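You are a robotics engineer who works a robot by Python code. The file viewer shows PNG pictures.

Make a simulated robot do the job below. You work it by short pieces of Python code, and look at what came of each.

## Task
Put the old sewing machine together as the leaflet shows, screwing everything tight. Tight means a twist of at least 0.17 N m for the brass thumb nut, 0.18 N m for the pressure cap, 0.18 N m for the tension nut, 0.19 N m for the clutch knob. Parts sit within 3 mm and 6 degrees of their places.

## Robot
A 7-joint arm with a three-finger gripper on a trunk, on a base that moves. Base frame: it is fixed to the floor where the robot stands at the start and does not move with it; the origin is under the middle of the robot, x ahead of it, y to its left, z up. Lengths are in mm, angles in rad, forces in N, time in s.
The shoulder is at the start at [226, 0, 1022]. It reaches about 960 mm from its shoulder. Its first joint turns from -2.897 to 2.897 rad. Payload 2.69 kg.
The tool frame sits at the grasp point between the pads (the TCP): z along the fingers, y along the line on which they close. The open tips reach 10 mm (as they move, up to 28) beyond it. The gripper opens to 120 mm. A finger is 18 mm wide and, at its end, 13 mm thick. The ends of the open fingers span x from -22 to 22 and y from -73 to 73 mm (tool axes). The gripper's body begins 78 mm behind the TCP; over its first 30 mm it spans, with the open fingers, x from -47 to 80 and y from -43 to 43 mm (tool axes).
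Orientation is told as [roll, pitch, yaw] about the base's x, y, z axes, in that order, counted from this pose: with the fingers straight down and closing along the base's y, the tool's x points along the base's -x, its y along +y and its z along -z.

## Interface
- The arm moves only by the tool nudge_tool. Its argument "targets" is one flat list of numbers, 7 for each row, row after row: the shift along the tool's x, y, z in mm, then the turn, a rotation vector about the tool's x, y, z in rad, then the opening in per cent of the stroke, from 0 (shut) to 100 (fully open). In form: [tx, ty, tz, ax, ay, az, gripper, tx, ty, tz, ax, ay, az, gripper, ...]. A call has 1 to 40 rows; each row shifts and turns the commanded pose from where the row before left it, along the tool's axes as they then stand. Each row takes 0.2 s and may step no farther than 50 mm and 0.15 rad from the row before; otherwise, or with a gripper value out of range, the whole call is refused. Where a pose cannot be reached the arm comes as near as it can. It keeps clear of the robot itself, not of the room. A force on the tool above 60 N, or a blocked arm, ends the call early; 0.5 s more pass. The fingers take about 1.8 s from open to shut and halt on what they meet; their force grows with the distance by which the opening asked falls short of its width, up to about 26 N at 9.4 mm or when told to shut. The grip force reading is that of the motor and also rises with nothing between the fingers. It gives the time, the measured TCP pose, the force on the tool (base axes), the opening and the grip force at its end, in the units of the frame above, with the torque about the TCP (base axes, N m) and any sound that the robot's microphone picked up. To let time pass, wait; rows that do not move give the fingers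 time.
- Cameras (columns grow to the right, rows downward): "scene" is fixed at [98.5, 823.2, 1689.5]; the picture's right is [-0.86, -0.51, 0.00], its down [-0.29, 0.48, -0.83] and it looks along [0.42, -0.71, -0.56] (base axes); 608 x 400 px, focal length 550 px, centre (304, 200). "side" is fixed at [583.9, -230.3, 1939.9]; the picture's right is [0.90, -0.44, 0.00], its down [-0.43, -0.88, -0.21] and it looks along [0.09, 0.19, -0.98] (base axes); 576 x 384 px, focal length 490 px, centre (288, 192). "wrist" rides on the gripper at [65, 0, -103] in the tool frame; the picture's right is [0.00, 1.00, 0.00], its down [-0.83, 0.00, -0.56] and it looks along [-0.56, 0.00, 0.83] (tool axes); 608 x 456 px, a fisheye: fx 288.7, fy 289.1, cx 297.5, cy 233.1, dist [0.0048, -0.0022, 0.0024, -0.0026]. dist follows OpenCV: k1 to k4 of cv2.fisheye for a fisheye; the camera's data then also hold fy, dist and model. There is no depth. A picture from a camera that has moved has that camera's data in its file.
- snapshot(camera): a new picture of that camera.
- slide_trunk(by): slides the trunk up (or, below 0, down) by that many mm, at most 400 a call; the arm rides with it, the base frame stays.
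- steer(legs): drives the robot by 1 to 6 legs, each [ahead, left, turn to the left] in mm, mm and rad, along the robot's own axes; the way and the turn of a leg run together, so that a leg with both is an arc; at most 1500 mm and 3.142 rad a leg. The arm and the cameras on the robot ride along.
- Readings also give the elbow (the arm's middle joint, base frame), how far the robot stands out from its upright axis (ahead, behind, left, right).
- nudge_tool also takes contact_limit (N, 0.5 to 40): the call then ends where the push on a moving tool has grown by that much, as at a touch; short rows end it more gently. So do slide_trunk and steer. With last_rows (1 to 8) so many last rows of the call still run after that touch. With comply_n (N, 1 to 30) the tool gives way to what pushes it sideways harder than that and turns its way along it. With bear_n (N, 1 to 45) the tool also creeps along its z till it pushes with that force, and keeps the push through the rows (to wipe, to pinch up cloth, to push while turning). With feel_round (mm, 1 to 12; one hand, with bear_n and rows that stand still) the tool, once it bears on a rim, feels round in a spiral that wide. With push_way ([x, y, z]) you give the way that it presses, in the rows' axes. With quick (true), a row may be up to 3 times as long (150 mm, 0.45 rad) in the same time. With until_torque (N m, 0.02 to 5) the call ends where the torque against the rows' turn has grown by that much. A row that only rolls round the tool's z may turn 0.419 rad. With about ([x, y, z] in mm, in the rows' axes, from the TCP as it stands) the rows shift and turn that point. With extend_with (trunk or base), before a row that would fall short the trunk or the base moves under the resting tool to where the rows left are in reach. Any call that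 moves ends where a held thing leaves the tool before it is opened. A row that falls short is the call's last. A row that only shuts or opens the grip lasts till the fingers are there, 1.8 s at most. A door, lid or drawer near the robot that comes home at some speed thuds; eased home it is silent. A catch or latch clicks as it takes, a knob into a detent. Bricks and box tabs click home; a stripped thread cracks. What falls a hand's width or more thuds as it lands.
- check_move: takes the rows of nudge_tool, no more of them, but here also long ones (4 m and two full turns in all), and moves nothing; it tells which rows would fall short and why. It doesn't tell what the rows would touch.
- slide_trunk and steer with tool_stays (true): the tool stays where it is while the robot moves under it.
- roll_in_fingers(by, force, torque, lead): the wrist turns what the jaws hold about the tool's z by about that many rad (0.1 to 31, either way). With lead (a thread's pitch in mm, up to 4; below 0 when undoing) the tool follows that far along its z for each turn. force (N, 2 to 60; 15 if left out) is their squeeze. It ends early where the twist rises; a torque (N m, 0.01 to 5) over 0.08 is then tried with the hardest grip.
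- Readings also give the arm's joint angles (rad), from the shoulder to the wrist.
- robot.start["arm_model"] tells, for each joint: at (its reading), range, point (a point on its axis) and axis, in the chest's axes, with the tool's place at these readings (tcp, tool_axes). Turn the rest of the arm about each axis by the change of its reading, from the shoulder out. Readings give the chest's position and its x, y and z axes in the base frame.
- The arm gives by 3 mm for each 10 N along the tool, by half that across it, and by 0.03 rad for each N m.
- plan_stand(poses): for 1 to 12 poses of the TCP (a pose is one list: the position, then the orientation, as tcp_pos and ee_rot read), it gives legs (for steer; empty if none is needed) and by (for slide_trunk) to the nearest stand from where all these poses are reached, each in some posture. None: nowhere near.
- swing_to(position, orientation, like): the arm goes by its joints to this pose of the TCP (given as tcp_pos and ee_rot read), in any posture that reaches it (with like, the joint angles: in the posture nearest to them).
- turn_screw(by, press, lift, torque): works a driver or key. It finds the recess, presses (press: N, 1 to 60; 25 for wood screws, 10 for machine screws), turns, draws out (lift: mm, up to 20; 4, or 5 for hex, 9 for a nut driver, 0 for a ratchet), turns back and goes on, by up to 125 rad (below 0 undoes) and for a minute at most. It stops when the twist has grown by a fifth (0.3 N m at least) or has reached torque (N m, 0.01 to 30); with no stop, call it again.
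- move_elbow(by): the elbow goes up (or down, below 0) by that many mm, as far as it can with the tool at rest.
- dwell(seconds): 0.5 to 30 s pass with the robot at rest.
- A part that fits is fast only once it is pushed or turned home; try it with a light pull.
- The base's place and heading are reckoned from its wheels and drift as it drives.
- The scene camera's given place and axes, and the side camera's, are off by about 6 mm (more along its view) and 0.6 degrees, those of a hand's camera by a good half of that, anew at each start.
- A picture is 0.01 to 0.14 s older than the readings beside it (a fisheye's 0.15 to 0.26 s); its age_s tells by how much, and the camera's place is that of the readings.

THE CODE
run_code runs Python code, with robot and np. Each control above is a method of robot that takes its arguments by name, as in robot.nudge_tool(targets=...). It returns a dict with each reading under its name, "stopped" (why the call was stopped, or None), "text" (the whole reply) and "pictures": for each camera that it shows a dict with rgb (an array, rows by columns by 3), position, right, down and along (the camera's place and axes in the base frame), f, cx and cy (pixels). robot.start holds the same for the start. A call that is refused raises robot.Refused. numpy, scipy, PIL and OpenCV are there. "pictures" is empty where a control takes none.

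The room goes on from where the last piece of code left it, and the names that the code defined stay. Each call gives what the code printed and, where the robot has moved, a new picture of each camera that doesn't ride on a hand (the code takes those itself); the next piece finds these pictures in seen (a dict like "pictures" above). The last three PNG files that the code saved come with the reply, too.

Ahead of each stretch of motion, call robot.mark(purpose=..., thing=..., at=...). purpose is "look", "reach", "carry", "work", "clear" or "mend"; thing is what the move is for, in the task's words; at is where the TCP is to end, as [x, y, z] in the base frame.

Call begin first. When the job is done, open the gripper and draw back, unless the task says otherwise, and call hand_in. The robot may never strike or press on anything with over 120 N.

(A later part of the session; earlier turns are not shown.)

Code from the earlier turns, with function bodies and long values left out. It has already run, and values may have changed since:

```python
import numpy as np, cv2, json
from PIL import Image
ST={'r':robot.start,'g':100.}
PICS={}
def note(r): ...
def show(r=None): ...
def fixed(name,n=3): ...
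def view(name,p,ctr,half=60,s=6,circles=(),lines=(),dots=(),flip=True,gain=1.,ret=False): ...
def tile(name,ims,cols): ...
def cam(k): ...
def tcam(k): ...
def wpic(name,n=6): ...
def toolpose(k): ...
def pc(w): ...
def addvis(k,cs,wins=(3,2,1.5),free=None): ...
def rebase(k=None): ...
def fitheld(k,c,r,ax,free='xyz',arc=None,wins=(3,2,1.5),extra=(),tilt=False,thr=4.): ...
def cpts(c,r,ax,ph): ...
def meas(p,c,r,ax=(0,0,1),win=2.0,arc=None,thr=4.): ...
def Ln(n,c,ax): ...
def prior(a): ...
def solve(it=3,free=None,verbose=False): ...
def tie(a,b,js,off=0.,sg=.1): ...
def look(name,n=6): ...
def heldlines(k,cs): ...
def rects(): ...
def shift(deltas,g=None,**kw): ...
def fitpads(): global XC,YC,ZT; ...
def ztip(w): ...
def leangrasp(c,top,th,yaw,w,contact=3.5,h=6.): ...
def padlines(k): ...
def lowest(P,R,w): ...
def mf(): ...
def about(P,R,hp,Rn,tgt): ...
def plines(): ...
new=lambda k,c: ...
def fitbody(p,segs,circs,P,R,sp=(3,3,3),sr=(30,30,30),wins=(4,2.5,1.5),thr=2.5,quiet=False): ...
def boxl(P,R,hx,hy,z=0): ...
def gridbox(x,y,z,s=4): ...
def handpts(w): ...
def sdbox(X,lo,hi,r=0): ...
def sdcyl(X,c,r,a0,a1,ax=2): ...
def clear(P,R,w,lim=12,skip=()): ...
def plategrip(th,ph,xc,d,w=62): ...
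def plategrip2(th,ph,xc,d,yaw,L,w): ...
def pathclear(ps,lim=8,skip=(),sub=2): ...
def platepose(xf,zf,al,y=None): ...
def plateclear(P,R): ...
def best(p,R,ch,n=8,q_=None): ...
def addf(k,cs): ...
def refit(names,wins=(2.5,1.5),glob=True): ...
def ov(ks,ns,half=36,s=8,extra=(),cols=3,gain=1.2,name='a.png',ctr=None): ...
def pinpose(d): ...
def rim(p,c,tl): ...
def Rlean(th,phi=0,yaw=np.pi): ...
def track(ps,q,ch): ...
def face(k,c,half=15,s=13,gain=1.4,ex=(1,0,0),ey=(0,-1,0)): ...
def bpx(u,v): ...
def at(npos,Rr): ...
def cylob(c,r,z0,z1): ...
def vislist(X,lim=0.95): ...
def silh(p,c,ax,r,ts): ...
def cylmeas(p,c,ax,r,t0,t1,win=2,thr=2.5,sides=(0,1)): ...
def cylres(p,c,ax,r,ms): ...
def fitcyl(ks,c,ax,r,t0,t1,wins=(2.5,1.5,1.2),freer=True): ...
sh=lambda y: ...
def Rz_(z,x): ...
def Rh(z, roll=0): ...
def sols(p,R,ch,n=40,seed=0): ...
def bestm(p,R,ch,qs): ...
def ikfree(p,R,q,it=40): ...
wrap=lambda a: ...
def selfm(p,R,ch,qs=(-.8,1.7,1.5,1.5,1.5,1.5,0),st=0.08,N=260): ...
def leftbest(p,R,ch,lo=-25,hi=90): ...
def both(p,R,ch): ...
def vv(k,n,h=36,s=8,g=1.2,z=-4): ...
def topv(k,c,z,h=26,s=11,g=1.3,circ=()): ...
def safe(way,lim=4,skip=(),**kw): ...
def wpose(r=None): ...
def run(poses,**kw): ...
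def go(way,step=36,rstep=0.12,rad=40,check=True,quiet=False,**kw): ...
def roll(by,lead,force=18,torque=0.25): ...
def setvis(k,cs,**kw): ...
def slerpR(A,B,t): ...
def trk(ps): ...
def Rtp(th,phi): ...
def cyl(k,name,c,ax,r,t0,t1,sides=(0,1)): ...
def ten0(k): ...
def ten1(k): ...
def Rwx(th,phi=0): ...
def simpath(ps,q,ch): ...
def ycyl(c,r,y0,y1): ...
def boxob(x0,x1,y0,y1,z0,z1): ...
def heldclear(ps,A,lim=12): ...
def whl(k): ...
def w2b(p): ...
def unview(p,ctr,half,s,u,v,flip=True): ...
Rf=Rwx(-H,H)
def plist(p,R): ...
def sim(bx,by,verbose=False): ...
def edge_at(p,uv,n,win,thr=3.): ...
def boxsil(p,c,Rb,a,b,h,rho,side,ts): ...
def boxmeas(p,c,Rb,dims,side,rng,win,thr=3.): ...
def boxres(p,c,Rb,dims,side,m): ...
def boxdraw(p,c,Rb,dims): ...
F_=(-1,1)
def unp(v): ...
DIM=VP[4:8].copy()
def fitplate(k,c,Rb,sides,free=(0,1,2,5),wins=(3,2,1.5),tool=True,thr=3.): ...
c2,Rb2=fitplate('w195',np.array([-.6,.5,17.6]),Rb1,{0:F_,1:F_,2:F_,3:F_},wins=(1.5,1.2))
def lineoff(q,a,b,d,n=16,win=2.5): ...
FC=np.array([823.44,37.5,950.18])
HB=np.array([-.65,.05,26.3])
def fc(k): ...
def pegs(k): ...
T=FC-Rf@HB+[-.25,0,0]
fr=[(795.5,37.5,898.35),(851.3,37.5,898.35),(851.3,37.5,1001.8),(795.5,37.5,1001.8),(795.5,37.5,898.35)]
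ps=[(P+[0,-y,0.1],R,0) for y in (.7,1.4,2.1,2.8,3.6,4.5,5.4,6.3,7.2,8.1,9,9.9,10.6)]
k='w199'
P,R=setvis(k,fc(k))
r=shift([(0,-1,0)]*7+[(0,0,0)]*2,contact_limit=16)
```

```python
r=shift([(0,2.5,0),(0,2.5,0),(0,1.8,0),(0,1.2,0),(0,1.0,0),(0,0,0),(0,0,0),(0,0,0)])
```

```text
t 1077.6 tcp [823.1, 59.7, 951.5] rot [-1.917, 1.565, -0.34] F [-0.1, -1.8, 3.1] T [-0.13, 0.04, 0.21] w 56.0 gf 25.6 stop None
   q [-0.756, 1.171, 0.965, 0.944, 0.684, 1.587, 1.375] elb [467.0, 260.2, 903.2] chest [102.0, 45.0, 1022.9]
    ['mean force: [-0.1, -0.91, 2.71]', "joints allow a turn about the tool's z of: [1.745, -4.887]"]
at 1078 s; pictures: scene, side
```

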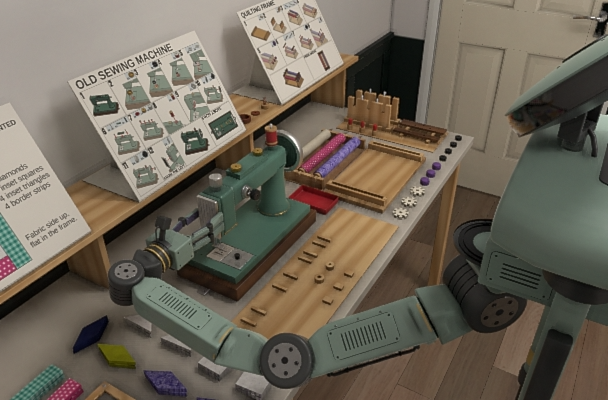

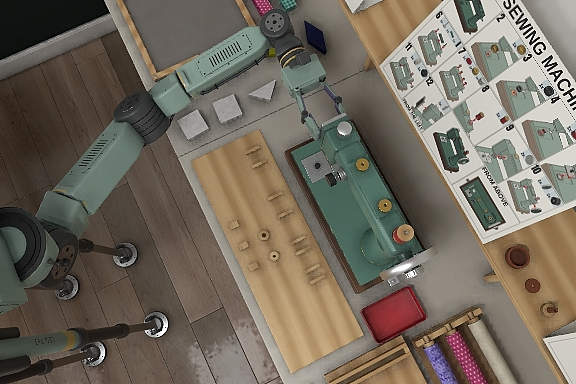

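```python
r=shift([(0,1.1,.3),(0,1.0,.2),(0,0,0),(0,0,0),(0,0,0)])
look('w200'); k='w200'; show()
P,R=setvis(k,[f for f in fc(k) if f[0]!='Ftop']); 
c4,Rb4=fitplate(k,c2,Rb2,{0:F_,1:F_,2:F_,3:F_},wins=(1.5,1.2))
print('front face',P+R@c4)
view('a.png',cam(k),(304,228),(304,228),2,flip=False,gain=1.3)
```

```text
t 1078.7 tcp [823.1, 59.8, 951.5] rot [-1.869, 1.566, -0.296] F [-0.9, -3.3, 1.0] T [-0.18, -0.02, 0.22] w 56.0 gf 25.6 stop None
   q [-0.757, 1.171, 0.963, 0.944, 0.684, 1.588, 1.374] elb [467.0, 260.2, 903.2] chest [102.2, 44.9, 1022.8]
    ['mean force: [-0.09, -3.56, 0.61]', "joints allow a turn about the tool's z of: [1.745, -4.887]"]
t 1079.2 tcp [823.1, 59.8, 951.5] rot [-1.827, 1.567, -0.253] F [0.2, -3.4, 0.1] T [-0.19, 0.05, 0.21] w 56.0 gf 25.5 stop None
   q [-0.757, 1.171, 0.965, 0.944, 0.684, 1.587, 1.374] elb [467.0, 260.2, 903.2] chest [102.1, 44.9, 1022.8]
    ['mean force: [0.06, -3.24, 0.83]']
w200 d [-0.63 -0.73 -0.17 -0.24 -0.57  0.8 ] [('knob2', 20, 0.23), ('Lleft', 40, 0.23), ('bu_w2000', 6, 0.2), ('bu_w2001', 6, 0.12)]
  tool [822.96  65.04 951.2 ] rot err [-4.41 -0.79  6.5 ]
  plate [-0.79 -0.   17.38] rot [ 0.    0.   -1.16] [(0, 23, -0.05), (1, 22, -0.15), (2, 14, 0.11), (3, 13, 0.08)]
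front face [823.05  47.66 950.43]
at 1079 s; pictures: scene, side, a.png
```

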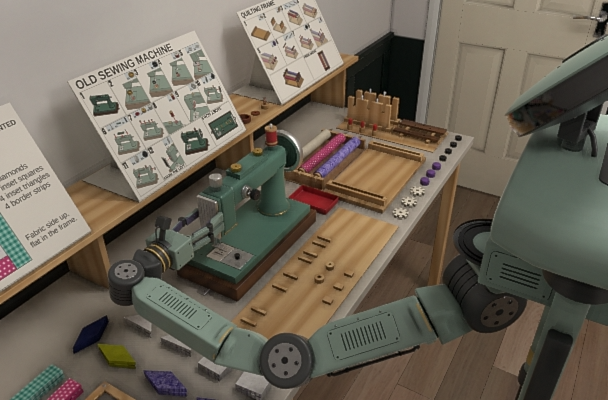

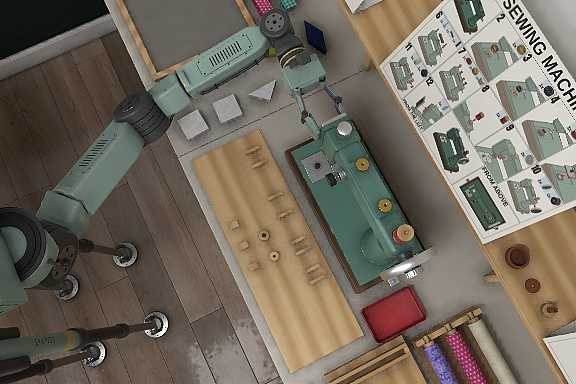

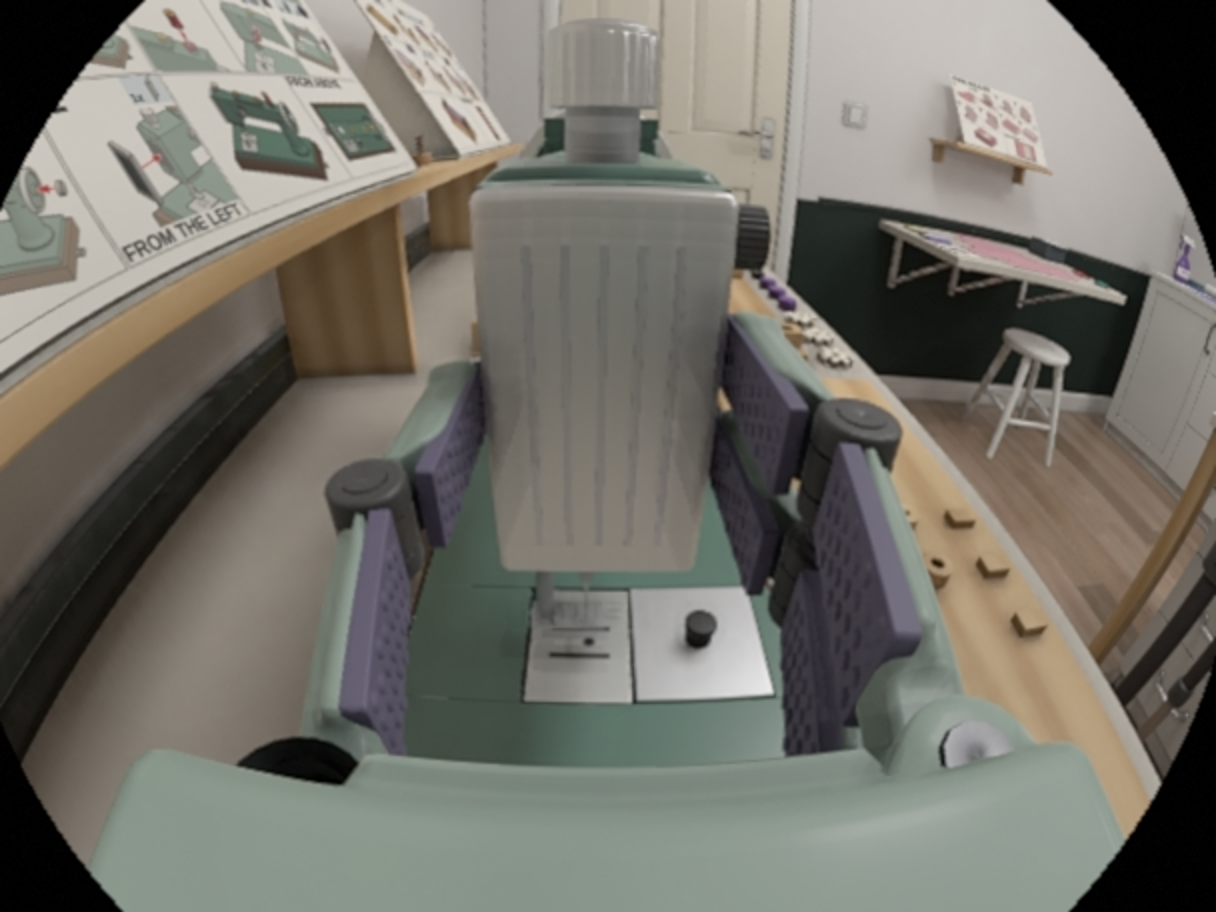

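```python
P0=wpose()[0]
robot.mark(purpose='clear',thing='face plate',at=w2b(P0+[-40,85,20]))
r=shift([(0,-2,0,0)])
r=shift([(0,0,0,60),(0,0,0,60)])
ST['cmd']=wpose(); P,R=ST['cmd']
way=[(P+[0,40,0],R,62),(P+[-40,85,20],R,66)]
safe(way,step=26,rad=25,skip=('head',))
look('w201'); fixed('f201',8)
view('a.png',cam('w201'),(304,228),(304,228),2,flip=False,gain=1.3)
a=view('x',cam('f201_side'),(823,30,990),30,16,gain=1.2,ret=True); b=view('x',cam('f201_scene'),(823,30,960),30,16,gain=1.4,ret=True)
tile('b.png',[a,b],2)
```

```text
t 1079.6 tcp [823.1, 59.8, 951.5] rot [-1.864, 1.567, -0.291] F [1.7, -2.6, 0.6] T [-0.13, -0.01, 0.16] w 56.0 gf 25.7 stop None
   q [-0.756, 1.171, 0.963, 0.946, 0.684, 1.587, 1.374] elb [467.0, 260.2, 903.2] chest [102.1, 45.1, 1022.8]
    ["joints allow a turn about the tool's z of: [1.745, -4.887]"]
t 1080.6 tcp [823.3, 59.5, 951.1] rot [-1.858, 1.566, -0.293] F [0.5, -0.9, 0.3] T [0.0, 0.0, 0.02] w 72.3 gf 0.1 stop None
   q [-0.75, 1.176, 0.963, 0.93, 0.681, 1.6, 1.379] elb [464.9, 258.4, 903.2] chest [102.2, 45.1, 1022.8]
    ['mean force: [0.13, -0.44, 0.19]', "joints allow a turn about the tool's z of: [1.745, -4.887]"]
t 1082.2 tcp [782.7, 144.1, 972.3] rot [-1.922, 1.569, -0.352] F [0.3, 0.6, 0.0] T [-0.01, -0.01, 0.01] w 79.0 gf 0.2 stop None
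   q [-0.887, 1.192, 0.93, 0.948, 0.658, 1.73, 1.333] elb [437.3, 295.7, 909.5] chest [102.2, 45.1, 1022.8]
    ["joints allow a turn about the tool's z of: [1.745, -4.887]"]
   world [783.01 149.39 972.3 ] err [-0.68 -0.44  1.2 ] [0.75 2.91 5.  ]
at 1083 s; pictures: scene, side, a.png, b.png
```

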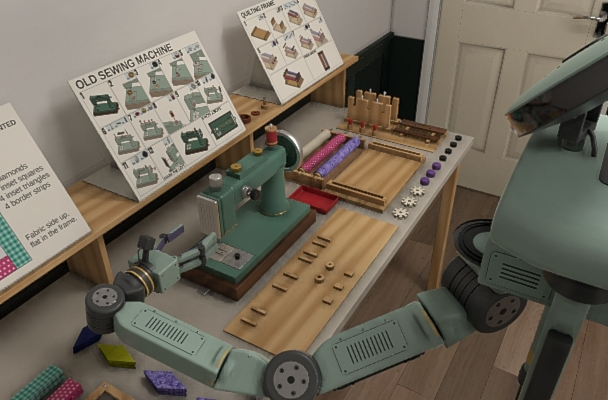

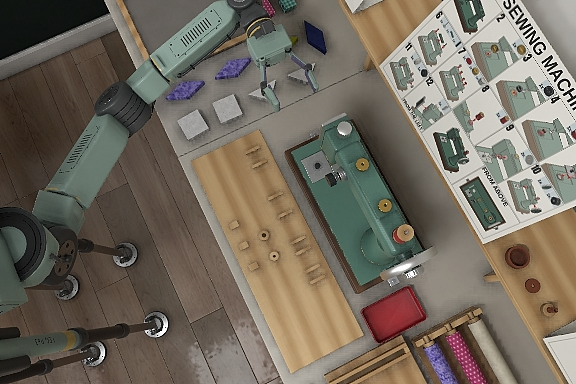

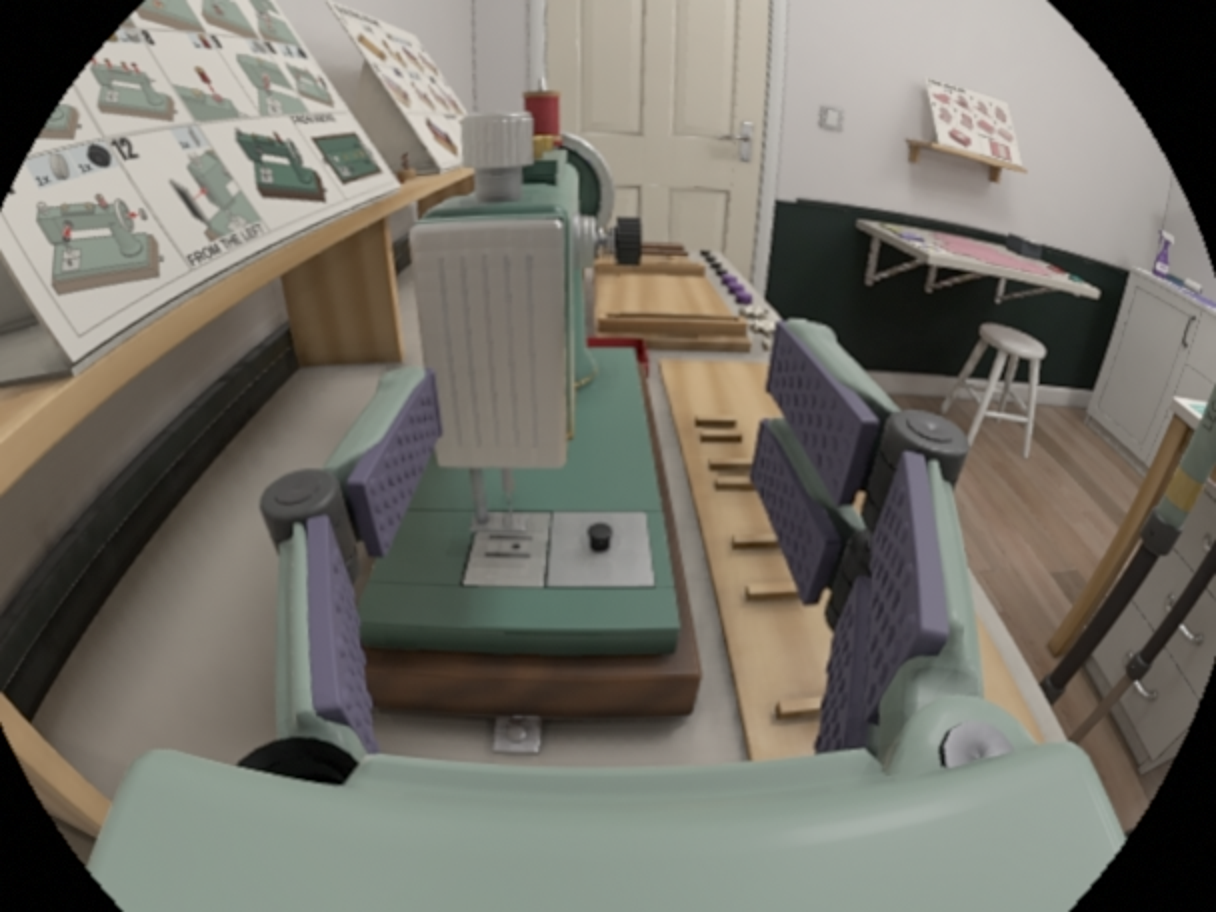

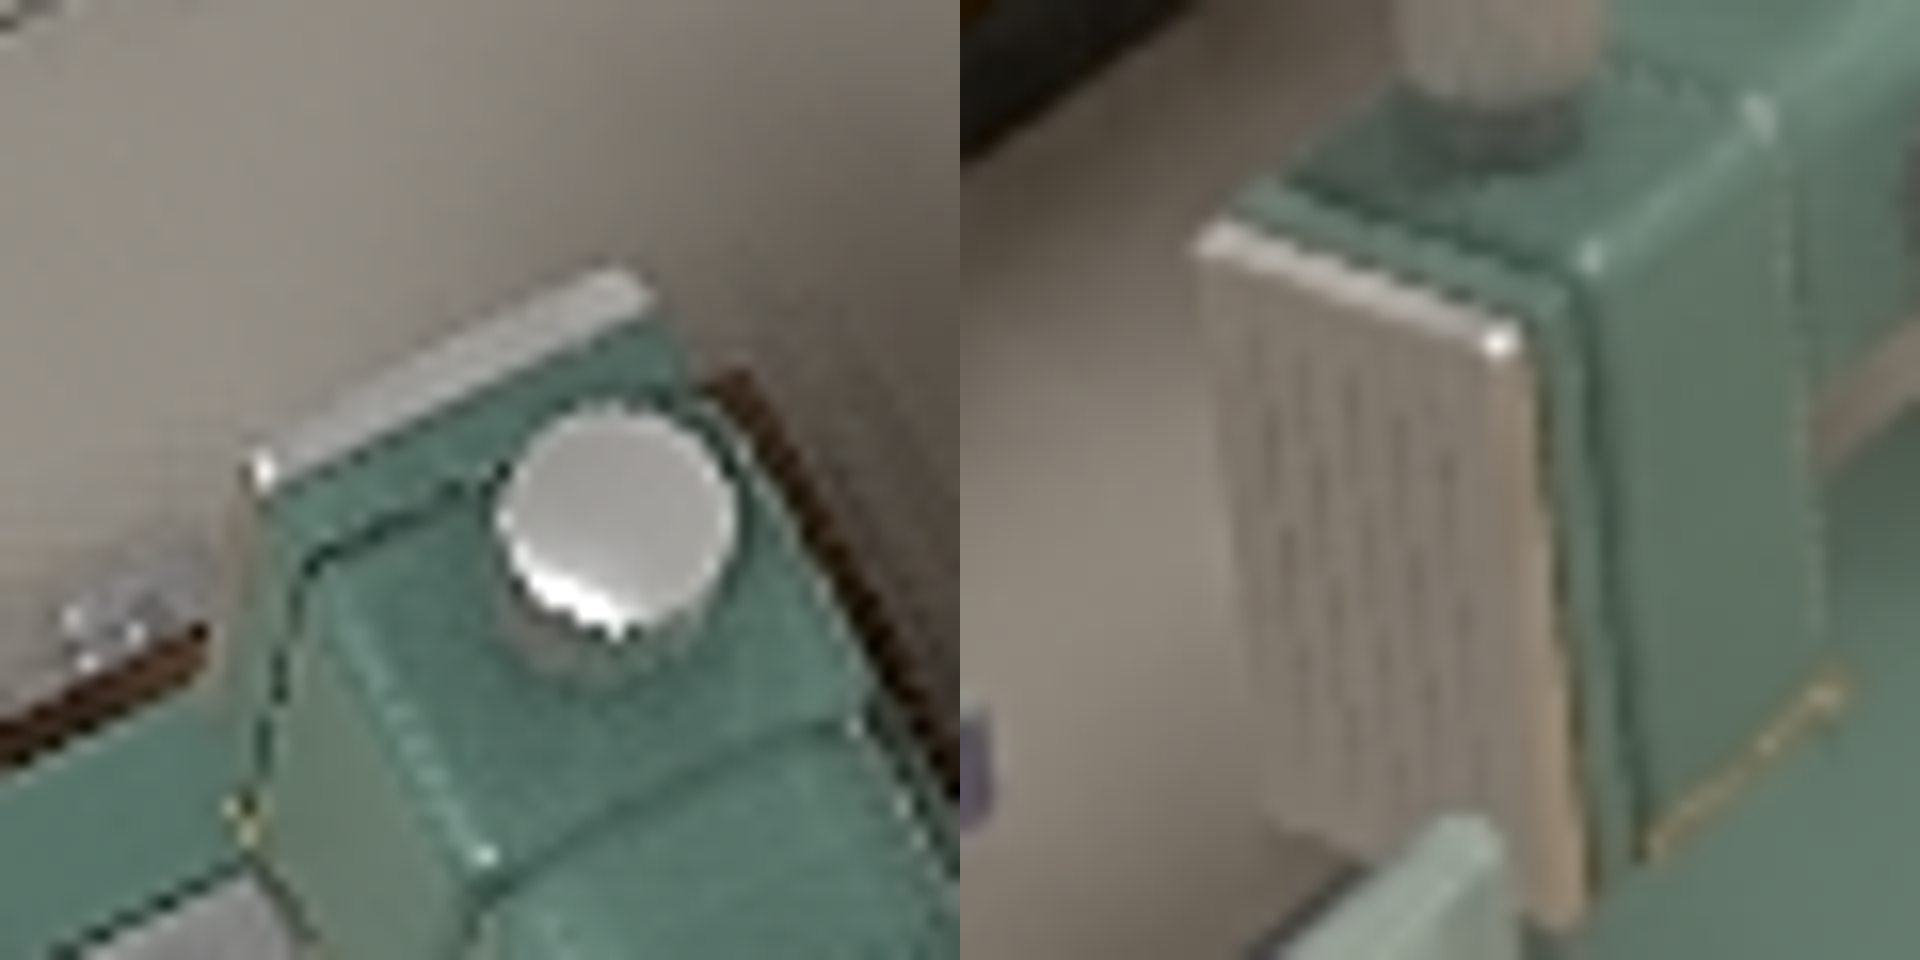

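```python
a=np.asarray(PICS['0_side']['rgb']).astype(np.uint8); b=np.asarray(PICS['f201_side']['rgb']).astype(np.uint8)
c=np.asarray(PICS['0_scene']['rgb']).astype(np.uint8); d=np.asarray(PICS['f201_scene']['rgb']).astype(np.uint8)
up=lambda im:np.array(Image.fromarray(im).resize((912,608),Image.BICUBIC))
tile('a.png',[up(a),up(b),up(c),up(d)],2)
a=view('x',cam('f201_side'),(823,-285,985),40,12,gain=1.2,ret=True,lines=[[(790,-291.4,973.5),(857,-291.4,973.5)]])
b=view('x',cam('w201'),(785,-61,973.5),40,12,gain=1.3,ret=True,flip=False)
tile('b.png',[a,b],2)
```

```text
at 1083 s; pictures: a.png, b.png
```

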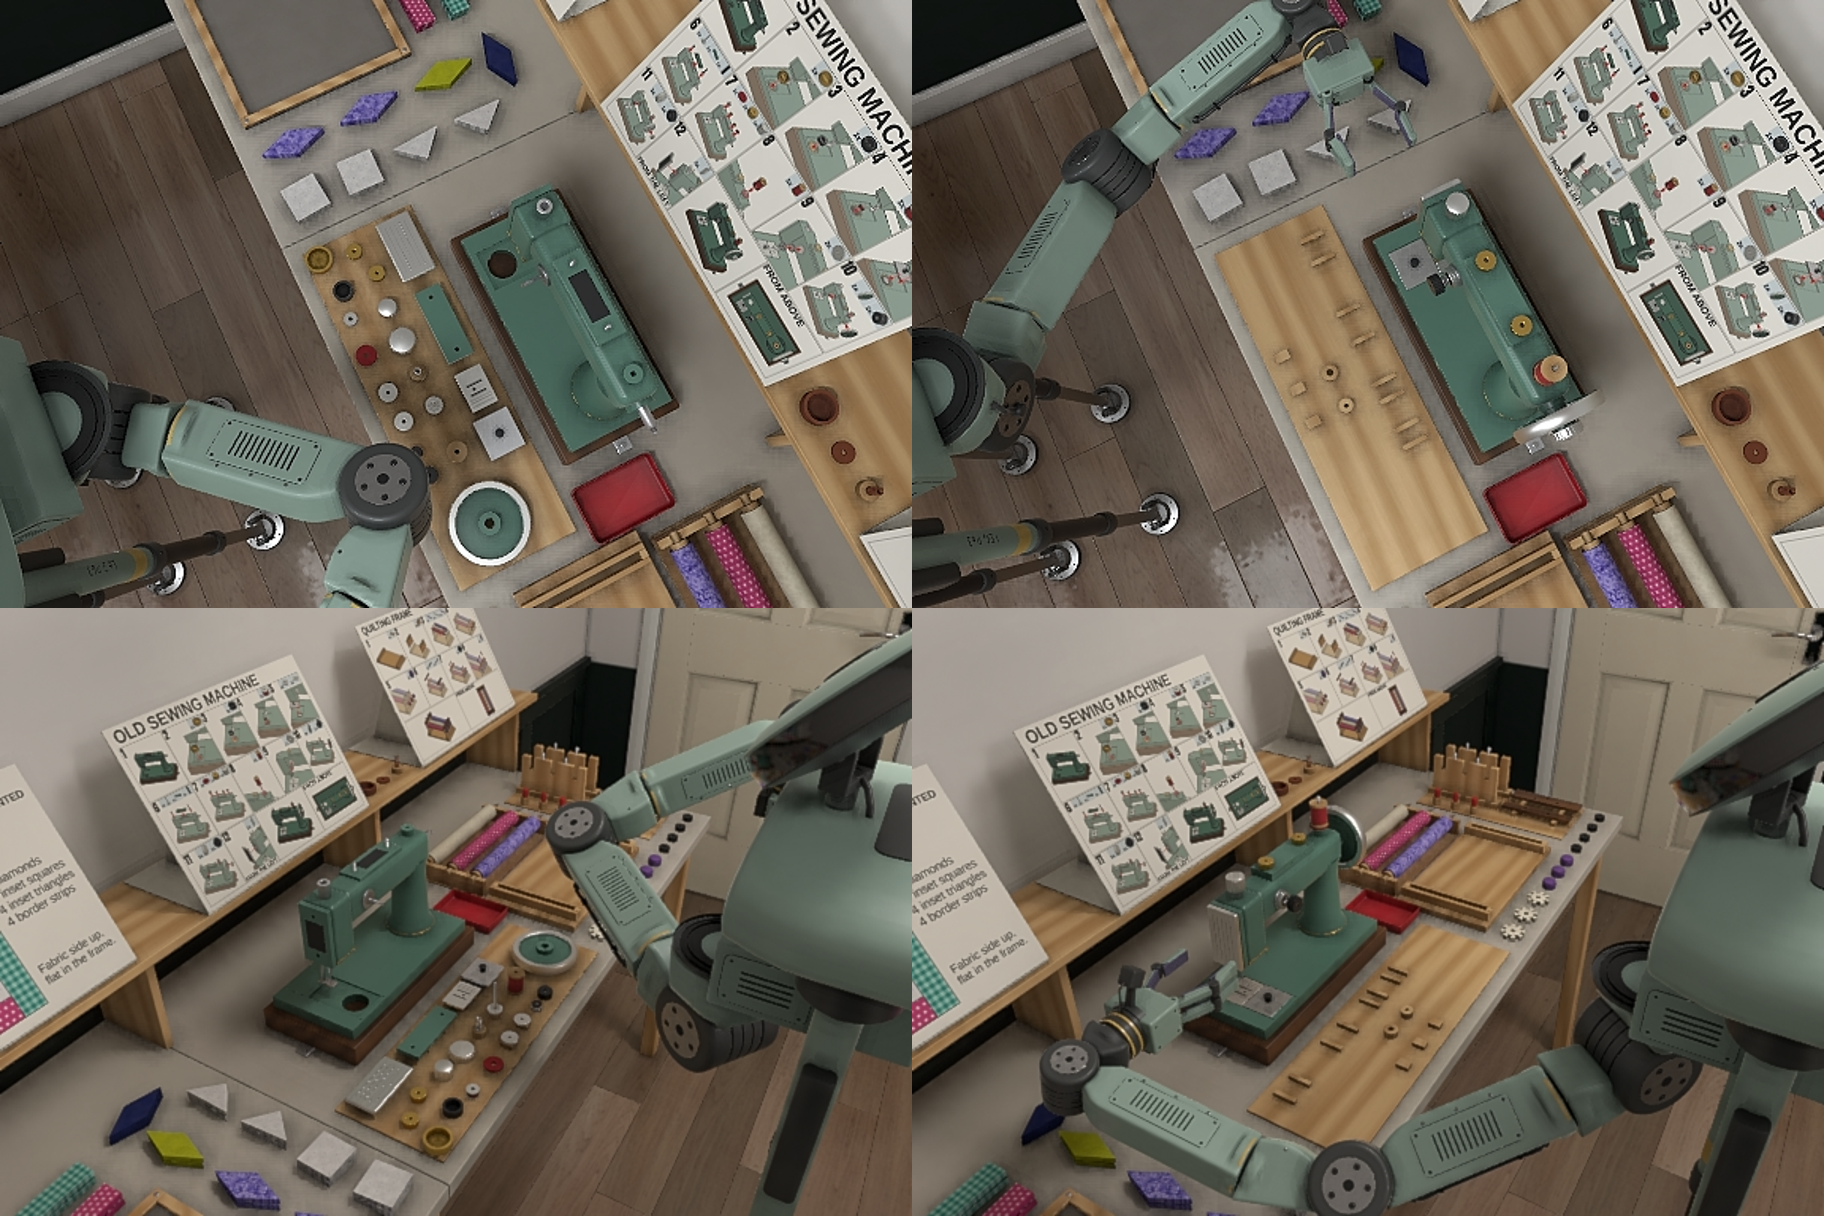

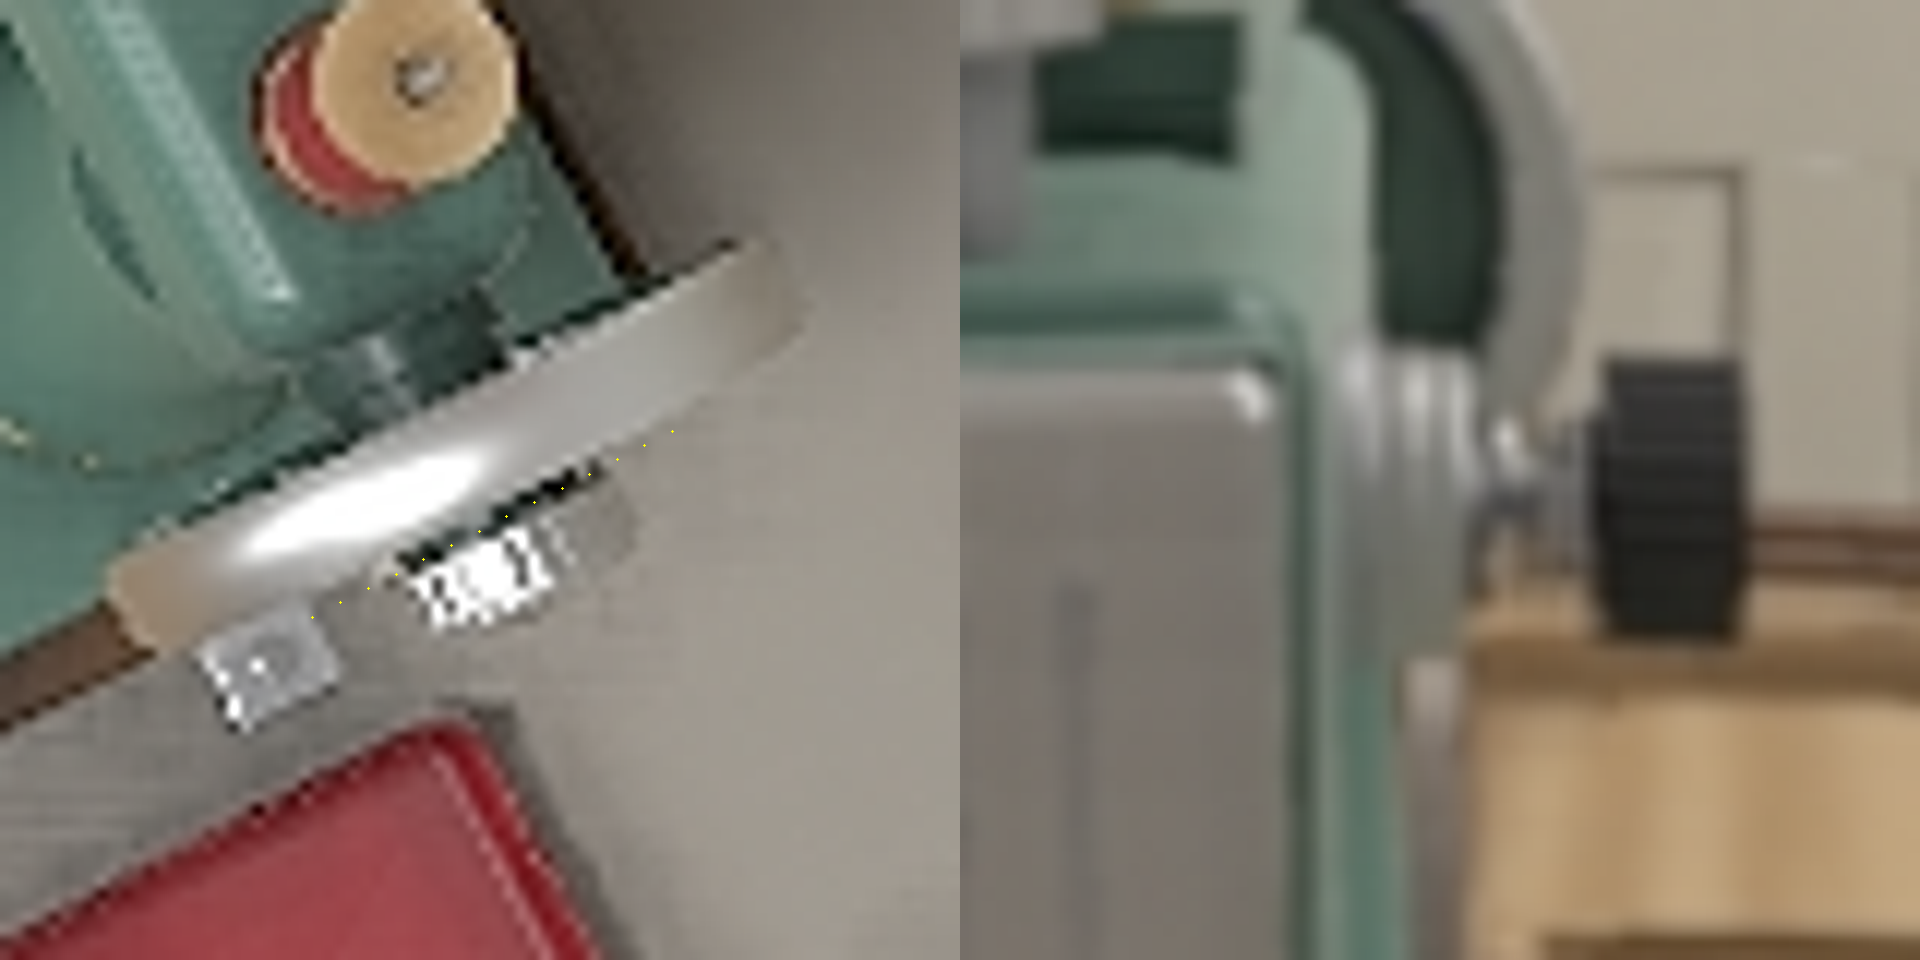

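Request:
hand_in()

```text
Handed in.
```

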